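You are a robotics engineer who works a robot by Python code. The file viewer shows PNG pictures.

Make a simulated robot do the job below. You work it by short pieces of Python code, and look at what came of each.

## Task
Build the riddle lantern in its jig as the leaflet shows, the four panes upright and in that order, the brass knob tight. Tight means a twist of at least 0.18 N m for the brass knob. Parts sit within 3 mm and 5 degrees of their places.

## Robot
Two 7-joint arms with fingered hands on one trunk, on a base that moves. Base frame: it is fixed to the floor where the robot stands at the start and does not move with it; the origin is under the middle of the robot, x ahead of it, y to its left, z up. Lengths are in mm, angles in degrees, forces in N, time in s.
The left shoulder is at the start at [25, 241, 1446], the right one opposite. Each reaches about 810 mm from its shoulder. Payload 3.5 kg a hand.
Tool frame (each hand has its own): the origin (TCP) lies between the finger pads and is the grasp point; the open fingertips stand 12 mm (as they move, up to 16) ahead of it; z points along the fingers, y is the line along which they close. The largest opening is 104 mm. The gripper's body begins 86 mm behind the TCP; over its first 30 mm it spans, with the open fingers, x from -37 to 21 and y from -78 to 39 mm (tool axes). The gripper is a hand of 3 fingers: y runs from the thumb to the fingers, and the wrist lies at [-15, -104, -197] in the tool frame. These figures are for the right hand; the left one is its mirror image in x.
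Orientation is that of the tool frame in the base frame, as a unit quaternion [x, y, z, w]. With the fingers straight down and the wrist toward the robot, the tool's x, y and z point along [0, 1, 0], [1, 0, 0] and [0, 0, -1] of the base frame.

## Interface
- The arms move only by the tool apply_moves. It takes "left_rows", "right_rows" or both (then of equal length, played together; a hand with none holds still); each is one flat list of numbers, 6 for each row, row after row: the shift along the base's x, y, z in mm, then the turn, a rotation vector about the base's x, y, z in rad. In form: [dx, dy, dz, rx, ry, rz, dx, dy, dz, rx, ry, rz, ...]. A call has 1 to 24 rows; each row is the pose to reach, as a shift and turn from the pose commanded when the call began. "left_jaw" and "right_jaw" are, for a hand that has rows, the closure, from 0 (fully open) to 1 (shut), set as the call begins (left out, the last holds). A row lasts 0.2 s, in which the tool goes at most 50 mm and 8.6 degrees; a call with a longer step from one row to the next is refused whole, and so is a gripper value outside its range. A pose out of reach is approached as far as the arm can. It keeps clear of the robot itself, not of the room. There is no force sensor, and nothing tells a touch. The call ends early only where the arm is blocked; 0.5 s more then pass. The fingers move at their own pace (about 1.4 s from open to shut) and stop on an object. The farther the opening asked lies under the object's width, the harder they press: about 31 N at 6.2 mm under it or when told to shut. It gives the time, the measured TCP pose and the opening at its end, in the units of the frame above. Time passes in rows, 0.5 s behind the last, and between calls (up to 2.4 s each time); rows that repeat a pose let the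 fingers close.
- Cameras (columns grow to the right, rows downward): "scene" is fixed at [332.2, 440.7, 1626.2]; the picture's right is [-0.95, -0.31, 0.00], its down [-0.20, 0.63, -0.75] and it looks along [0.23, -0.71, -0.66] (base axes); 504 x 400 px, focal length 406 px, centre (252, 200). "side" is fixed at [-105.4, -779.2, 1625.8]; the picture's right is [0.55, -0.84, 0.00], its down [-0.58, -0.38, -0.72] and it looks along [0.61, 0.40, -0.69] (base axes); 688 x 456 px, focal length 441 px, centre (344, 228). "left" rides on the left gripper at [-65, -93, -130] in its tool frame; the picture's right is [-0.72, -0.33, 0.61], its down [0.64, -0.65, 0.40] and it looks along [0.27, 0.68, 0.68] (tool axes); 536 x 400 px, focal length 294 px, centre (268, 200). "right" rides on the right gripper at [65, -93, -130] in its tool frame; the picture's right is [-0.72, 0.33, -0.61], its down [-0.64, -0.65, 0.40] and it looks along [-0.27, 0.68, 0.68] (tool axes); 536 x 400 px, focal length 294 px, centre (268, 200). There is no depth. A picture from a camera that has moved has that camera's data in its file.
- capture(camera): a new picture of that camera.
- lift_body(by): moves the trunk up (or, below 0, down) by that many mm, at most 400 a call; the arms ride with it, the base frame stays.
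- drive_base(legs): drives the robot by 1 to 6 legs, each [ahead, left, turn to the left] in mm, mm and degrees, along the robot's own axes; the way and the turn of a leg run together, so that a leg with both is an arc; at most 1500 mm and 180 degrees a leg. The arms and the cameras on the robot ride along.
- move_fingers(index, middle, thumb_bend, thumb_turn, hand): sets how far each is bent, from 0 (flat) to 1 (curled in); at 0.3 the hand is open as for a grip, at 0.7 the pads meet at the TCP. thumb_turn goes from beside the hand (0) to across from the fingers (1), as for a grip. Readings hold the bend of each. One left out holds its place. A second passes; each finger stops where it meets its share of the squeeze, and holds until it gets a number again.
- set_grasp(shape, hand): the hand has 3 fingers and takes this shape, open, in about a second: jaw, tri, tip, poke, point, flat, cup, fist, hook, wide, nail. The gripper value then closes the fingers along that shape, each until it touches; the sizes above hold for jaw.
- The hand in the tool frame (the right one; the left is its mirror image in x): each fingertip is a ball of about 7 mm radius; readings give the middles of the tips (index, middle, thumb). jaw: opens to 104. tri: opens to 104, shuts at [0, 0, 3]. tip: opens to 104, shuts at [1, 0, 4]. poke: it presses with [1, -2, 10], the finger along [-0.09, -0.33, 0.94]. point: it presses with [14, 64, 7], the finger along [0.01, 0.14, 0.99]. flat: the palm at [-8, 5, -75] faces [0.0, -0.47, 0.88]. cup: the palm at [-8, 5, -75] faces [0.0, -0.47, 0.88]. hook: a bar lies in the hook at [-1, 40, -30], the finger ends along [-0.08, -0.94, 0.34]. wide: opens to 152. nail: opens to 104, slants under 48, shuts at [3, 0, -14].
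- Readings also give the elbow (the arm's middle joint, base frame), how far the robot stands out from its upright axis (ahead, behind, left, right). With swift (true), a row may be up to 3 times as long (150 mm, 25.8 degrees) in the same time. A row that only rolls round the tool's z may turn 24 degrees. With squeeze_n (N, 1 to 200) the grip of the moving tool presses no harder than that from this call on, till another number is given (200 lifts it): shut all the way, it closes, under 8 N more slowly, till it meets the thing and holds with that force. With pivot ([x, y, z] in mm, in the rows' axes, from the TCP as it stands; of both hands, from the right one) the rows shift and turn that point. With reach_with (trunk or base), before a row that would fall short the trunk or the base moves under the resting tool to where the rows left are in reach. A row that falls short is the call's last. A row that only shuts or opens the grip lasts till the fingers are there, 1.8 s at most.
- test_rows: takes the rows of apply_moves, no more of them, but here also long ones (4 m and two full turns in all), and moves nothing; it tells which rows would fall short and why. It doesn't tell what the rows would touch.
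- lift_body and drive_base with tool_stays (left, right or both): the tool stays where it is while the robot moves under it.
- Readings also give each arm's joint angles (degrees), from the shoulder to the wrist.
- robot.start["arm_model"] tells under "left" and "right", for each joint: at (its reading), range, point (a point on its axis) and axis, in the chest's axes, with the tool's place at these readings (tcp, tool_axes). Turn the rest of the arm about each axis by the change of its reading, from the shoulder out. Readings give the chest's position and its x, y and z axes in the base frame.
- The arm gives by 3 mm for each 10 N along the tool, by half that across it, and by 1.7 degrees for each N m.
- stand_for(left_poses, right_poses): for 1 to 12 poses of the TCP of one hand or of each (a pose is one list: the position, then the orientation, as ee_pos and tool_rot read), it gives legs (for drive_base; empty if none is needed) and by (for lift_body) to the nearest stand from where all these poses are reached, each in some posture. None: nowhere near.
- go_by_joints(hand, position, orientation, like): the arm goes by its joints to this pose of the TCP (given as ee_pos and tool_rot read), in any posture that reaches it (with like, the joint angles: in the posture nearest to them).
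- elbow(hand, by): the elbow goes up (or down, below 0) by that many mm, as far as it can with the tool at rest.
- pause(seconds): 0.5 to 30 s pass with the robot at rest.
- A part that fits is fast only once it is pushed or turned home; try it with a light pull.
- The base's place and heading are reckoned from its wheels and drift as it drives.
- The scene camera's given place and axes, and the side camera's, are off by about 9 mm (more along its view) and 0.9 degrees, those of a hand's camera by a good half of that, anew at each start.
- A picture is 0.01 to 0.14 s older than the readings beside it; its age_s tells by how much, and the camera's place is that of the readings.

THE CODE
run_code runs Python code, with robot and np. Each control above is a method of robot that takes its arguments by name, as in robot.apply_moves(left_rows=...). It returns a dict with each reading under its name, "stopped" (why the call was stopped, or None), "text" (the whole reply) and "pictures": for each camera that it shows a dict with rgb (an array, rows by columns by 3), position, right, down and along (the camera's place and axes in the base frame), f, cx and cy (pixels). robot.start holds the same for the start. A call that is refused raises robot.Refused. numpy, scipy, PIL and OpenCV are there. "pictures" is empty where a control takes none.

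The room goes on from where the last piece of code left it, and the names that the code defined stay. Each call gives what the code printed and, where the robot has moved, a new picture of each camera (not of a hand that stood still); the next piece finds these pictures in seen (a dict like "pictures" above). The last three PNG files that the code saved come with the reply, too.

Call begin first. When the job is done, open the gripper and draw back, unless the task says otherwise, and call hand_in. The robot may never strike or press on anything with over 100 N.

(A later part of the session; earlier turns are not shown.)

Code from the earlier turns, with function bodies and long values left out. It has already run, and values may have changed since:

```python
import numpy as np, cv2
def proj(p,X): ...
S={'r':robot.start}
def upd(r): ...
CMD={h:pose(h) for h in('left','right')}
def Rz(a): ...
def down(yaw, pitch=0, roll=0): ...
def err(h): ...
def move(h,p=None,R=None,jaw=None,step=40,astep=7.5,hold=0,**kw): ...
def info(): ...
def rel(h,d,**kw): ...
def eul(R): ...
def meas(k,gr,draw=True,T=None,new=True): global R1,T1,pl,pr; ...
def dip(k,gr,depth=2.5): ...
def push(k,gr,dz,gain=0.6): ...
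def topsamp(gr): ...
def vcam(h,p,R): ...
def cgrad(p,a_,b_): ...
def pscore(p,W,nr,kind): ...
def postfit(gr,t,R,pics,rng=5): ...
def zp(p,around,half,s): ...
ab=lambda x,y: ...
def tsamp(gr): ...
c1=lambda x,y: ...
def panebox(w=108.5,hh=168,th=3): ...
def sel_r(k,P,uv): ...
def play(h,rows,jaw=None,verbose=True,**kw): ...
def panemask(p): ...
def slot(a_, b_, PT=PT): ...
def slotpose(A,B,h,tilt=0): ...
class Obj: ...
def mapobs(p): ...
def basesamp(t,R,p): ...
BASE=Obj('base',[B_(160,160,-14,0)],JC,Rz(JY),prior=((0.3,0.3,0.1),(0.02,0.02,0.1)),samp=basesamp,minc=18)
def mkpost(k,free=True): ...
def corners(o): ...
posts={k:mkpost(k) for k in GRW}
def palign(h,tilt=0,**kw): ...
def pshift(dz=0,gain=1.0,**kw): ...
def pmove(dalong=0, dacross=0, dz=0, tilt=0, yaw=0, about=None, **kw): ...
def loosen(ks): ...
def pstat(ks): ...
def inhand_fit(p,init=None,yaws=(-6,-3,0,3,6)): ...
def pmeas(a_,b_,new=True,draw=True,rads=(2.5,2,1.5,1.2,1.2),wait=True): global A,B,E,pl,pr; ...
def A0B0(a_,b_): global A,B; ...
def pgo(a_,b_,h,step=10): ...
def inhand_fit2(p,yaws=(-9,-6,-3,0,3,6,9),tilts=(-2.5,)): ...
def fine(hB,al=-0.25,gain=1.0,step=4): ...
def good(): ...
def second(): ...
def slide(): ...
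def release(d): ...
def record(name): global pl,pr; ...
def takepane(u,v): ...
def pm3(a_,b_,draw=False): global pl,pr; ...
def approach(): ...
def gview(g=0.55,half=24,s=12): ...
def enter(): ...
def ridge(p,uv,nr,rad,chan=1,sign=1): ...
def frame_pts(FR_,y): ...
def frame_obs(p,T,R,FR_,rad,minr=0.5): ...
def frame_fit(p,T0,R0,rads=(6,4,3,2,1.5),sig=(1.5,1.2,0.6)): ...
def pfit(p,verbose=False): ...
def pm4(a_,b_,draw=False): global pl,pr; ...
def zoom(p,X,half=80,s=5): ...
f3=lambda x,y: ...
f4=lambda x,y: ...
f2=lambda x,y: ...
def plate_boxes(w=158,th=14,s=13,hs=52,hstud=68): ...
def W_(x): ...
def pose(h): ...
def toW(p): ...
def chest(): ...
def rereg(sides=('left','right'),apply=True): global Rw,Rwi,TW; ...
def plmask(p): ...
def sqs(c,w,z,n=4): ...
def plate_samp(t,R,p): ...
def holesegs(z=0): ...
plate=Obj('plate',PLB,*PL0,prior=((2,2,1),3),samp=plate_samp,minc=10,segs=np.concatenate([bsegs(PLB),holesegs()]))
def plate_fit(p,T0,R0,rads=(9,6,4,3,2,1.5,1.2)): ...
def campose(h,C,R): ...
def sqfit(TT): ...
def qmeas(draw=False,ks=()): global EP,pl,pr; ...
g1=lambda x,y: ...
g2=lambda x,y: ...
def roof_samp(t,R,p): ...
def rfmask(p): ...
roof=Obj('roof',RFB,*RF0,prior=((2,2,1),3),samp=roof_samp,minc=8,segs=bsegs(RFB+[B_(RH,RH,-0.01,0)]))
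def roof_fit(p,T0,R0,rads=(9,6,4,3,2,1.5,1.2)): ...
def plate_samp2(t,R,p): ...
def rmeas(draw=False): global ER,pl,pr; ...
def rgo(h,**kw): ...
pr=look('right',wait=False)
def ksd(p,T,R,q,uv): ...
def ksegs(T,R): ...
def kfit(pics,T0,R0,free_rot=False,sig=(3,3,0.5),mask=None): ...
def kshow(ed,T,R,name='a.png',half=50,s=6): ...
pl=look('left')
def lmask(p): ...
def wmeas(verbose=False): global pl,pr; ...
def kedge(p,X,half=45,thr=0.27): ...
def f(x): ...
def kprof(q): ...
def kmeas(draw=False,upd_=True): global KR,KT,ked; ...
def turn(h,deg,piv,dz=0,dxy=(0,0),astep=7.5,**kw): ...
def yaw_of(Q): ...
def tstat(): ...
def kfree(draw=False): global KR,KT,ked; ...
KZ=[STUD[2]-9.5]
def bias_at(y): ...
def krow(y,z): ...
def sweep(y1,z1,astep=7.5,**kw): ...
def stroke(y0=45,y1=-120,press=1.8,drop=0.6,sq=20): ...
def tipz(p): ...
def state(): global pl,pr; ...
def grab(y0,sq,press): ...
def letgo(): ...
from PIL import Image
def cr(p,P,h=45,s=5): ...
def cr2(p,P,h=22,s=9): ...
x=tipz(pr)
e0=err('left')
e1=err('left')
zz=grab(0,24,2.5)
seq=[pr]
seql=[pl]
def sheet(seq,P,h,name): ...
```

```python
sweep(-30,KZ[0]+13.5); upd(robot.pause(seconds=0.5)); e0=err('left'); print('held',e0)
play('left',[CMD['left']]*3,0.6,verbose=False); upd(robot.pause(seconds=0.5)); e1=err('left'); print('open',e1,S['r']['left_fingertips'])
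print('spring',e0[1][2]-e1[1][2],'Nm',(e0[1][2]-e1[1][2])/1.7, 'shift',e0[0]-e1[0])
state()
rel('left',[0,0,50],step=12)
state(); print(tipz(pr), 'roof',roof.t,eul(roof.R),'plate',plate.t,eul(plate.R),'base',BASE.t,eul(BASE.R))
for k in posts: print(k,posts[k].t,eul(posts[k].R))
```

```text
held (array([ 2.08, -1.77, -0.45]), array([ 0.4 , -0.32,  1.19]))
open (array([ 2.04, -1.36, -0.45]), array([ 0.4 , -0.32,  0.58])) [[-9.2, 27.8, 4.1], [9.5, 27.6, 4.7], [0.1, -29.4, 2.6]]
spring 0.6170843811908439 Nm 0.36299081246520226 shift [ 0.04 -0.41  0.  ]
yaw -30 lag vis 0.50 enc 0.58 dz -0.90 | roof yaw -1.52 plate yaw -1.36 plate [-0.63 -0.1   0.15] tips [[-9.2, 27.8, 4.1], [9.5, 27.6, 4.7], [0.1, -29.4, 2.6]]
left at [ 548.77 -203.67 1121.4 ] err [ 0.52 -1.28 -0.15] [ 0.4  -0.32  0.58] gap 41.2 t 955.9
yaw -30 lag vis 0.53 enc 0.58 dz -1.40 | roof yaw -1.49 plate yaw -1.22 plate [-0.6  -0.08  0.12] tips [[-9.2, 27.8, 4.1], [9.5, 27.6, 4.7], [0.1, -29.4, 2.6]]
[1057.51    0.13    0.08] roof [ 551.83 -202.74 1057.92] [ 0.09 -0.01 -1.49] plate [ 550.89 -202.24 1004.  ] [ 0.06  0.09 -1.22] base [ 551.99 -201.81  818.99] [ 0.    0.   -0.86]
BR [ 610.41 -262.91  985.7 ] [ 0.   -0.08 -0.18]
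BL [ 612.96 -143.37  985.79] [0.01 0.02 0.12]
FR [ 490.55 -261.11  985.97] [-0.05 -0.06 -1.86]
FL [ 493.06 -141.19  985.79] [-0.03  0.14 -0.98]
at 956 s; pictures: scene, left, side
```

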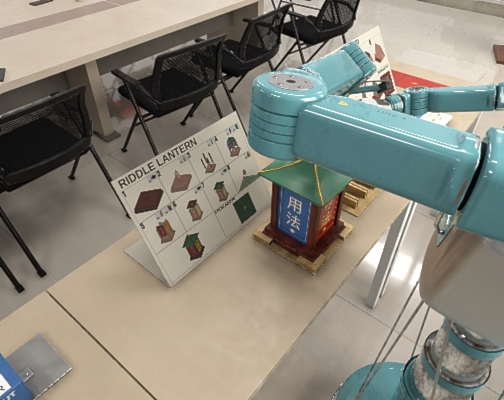

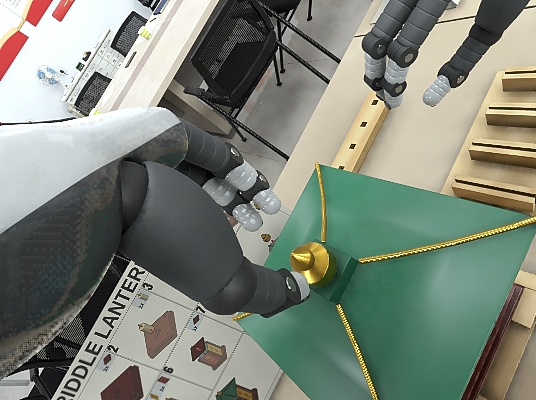

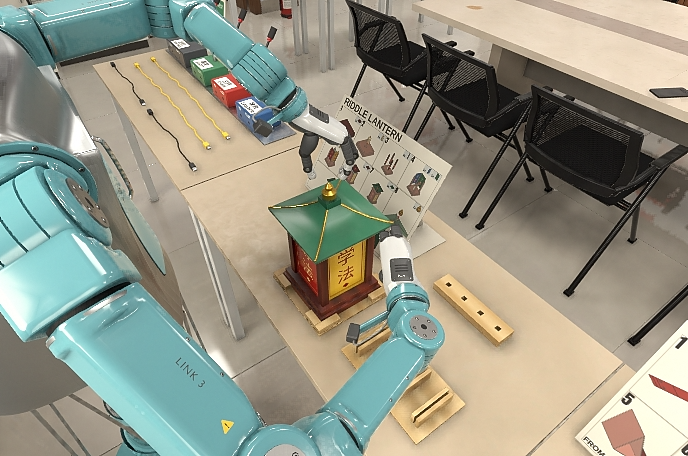

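```python
rel('left',[0,0,25],step=20)
move('left',(520,0,1146),down(-10),jaw=0.0,step=30)
rel('right',[-20,-50,30],step=25,jaw=0.0)
move('right',(500,-500,1090),down(50,40),step=30)
upd(robot.pause(seconds=1.0))
info()
ps={s:robot.capture(camera=s)['pictures'][s] for s in ('scene','side','left','right')}
a=cv2.resize(ps['scene']['rgb'][90:300,100:380],None,fx=4,fy=4,interpolation=cv2.INTER_CUBIC)
Image.fromarray(a).save('f1.png')
a=cv2.resize(ps['side']['rgb'][80:350,240:480],None,fx=4,fy=4,interpolation=cv2.INTER_CUBIC)
Image.fromarray(a).save('f2.png')
st=robot.start['pictures']
Image.fromarray(np.hstack([cv2.resize(st['scene']['rgb'],(575,456)),st['side']['rgb']])).save('f0.png')
```

```text
left at [ 550.02 -204.17 1145.1 ] err [ 1.76 -1.78 -1.45] [ 0.4  -0.32  0.58] gap 41.2 t 957.2
left at [ 522.95   -0.81 1145.  ] err [ 2.95 -0.81 -1.  ] [ 0.09 -0.07  0.34] gap 97.8 t 959.0
right at [ 539.79 -424.05 1064.3 ] err [-2.03  0.27  2.1 ] [ 0.02 -0.12  0.  ] gap 97.7 t 960.4
right at [ 498.71 -499.55 1091.8 ] err [-1.29  0.45  1.8 ] [ 0.07 -0.05  0.19] gap 98.6 t 962.0
left tcp [ 523.05   -1.09 1145.  ] elbow [ 340.51  300.26 1374.8 ] q [98.3, 48.4, -99.6, 127.5, 53.8, -72.6, 77.1]
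right tcp [ 498.81 -499.51 1091.8 ] elbow [ 100.33 -655.71 1214.6 ] q [-14.4, 61.7, 8.5, 98.2, 139.0, -47.4, -85.3]
chest [  96.73 -149.26 1356.1 ] bow 2.2293683147119943 [[0.9359, -0.3501, -0.0389], [0.3504, 0.9366, 0.0], [0.0364, -0.0136, 0.9992]] [-451.0, 303.0]
at 966 s; pictures: scene, right, left, side, f1.png, f2.png, f0.png
```

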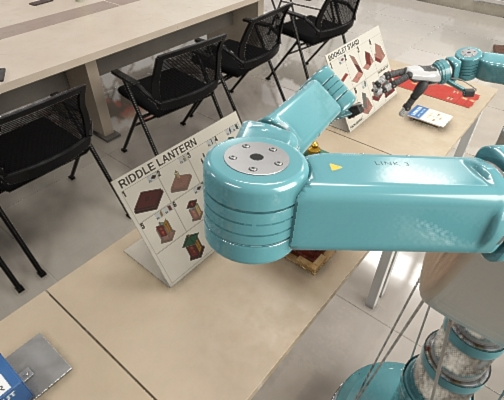

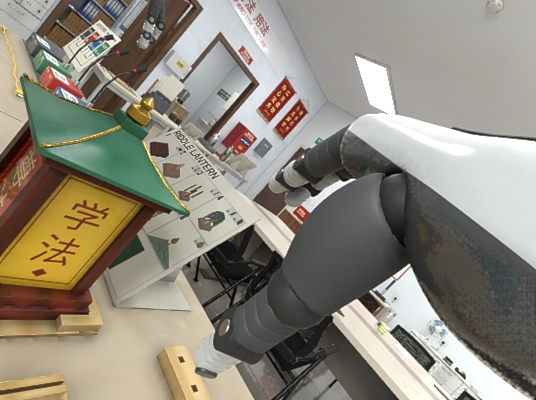

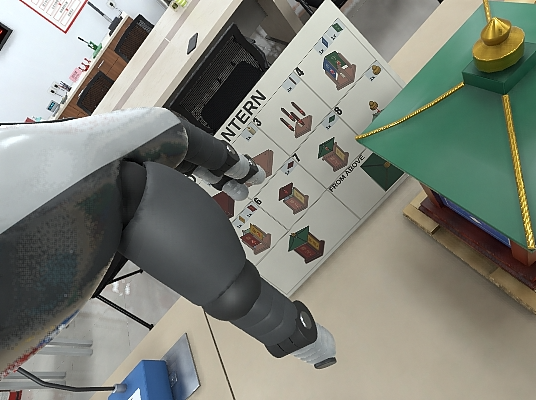

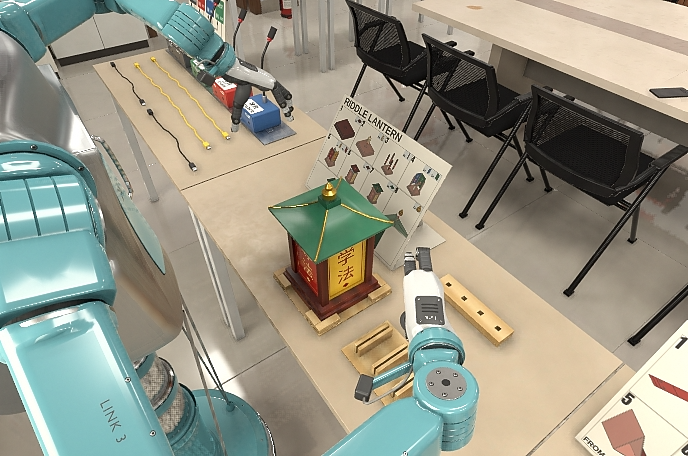

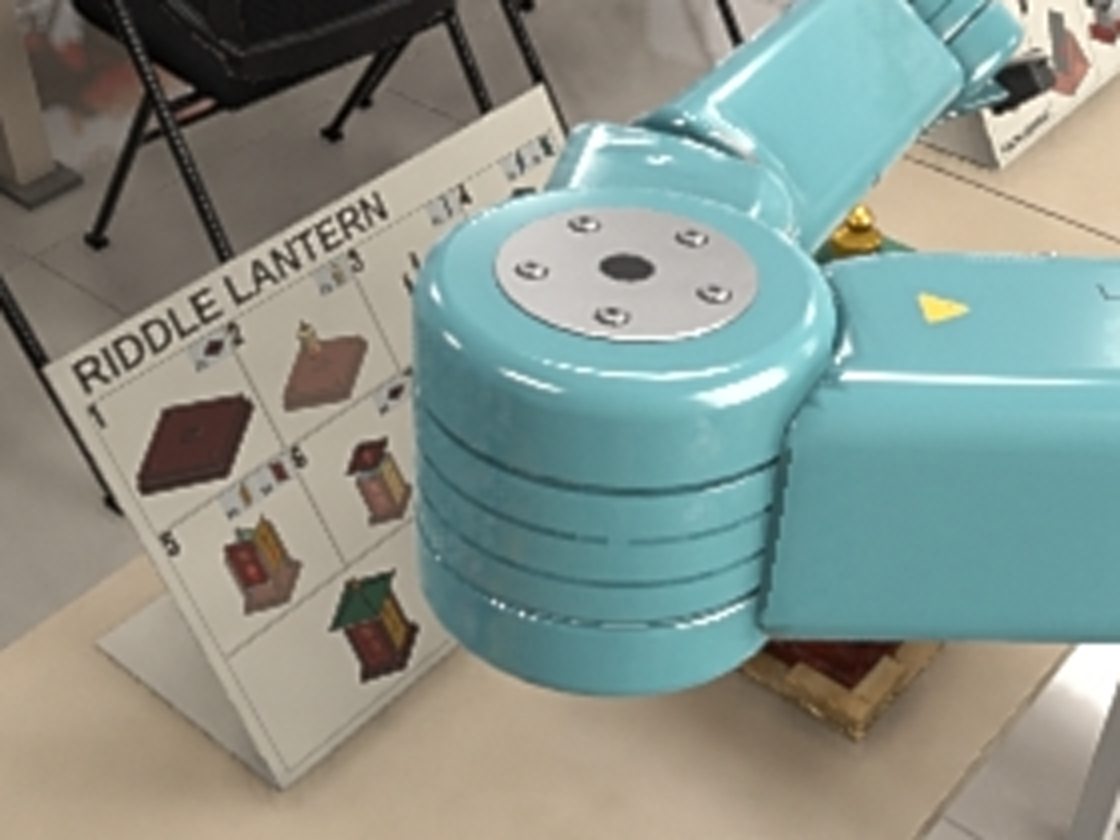

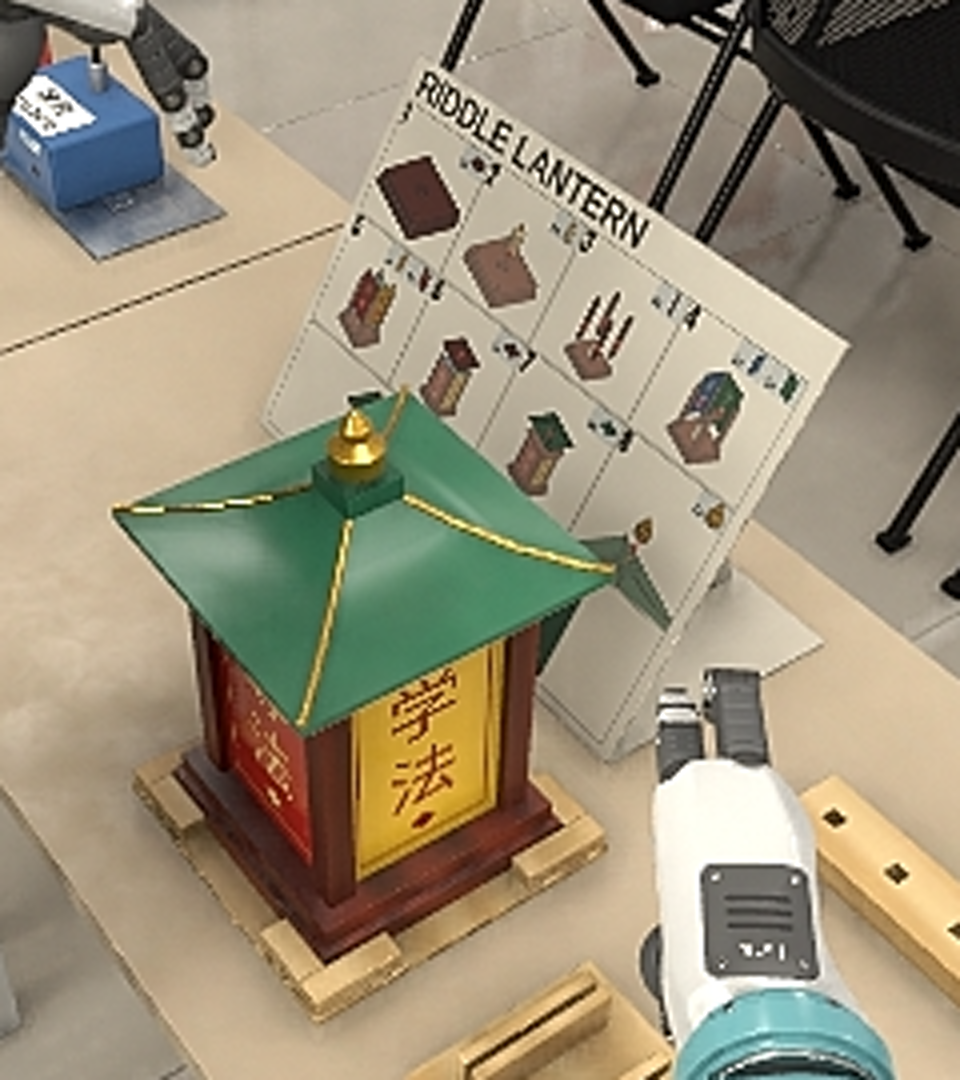

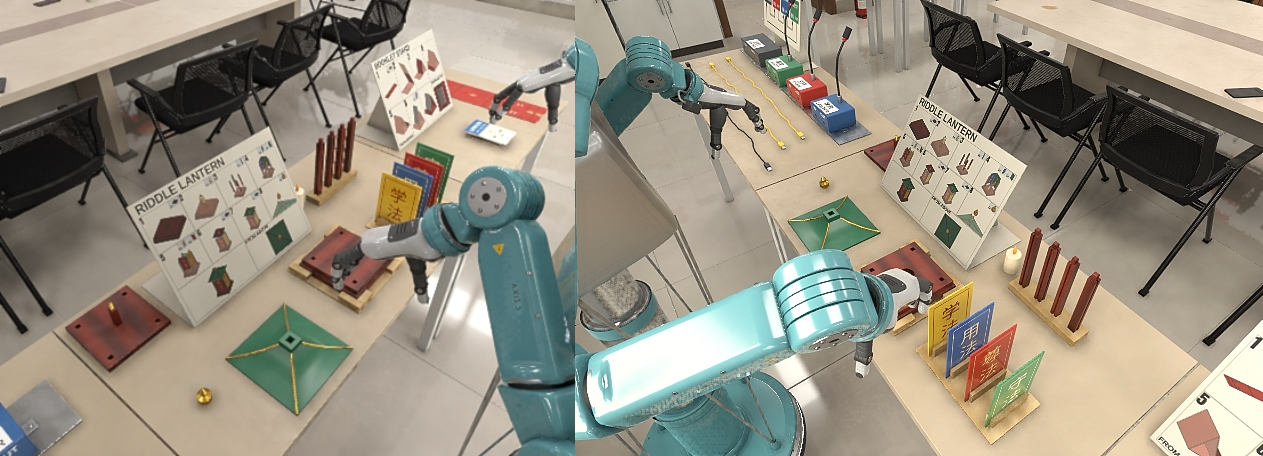

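Request:
hand_in()

```text
Handed in.
```

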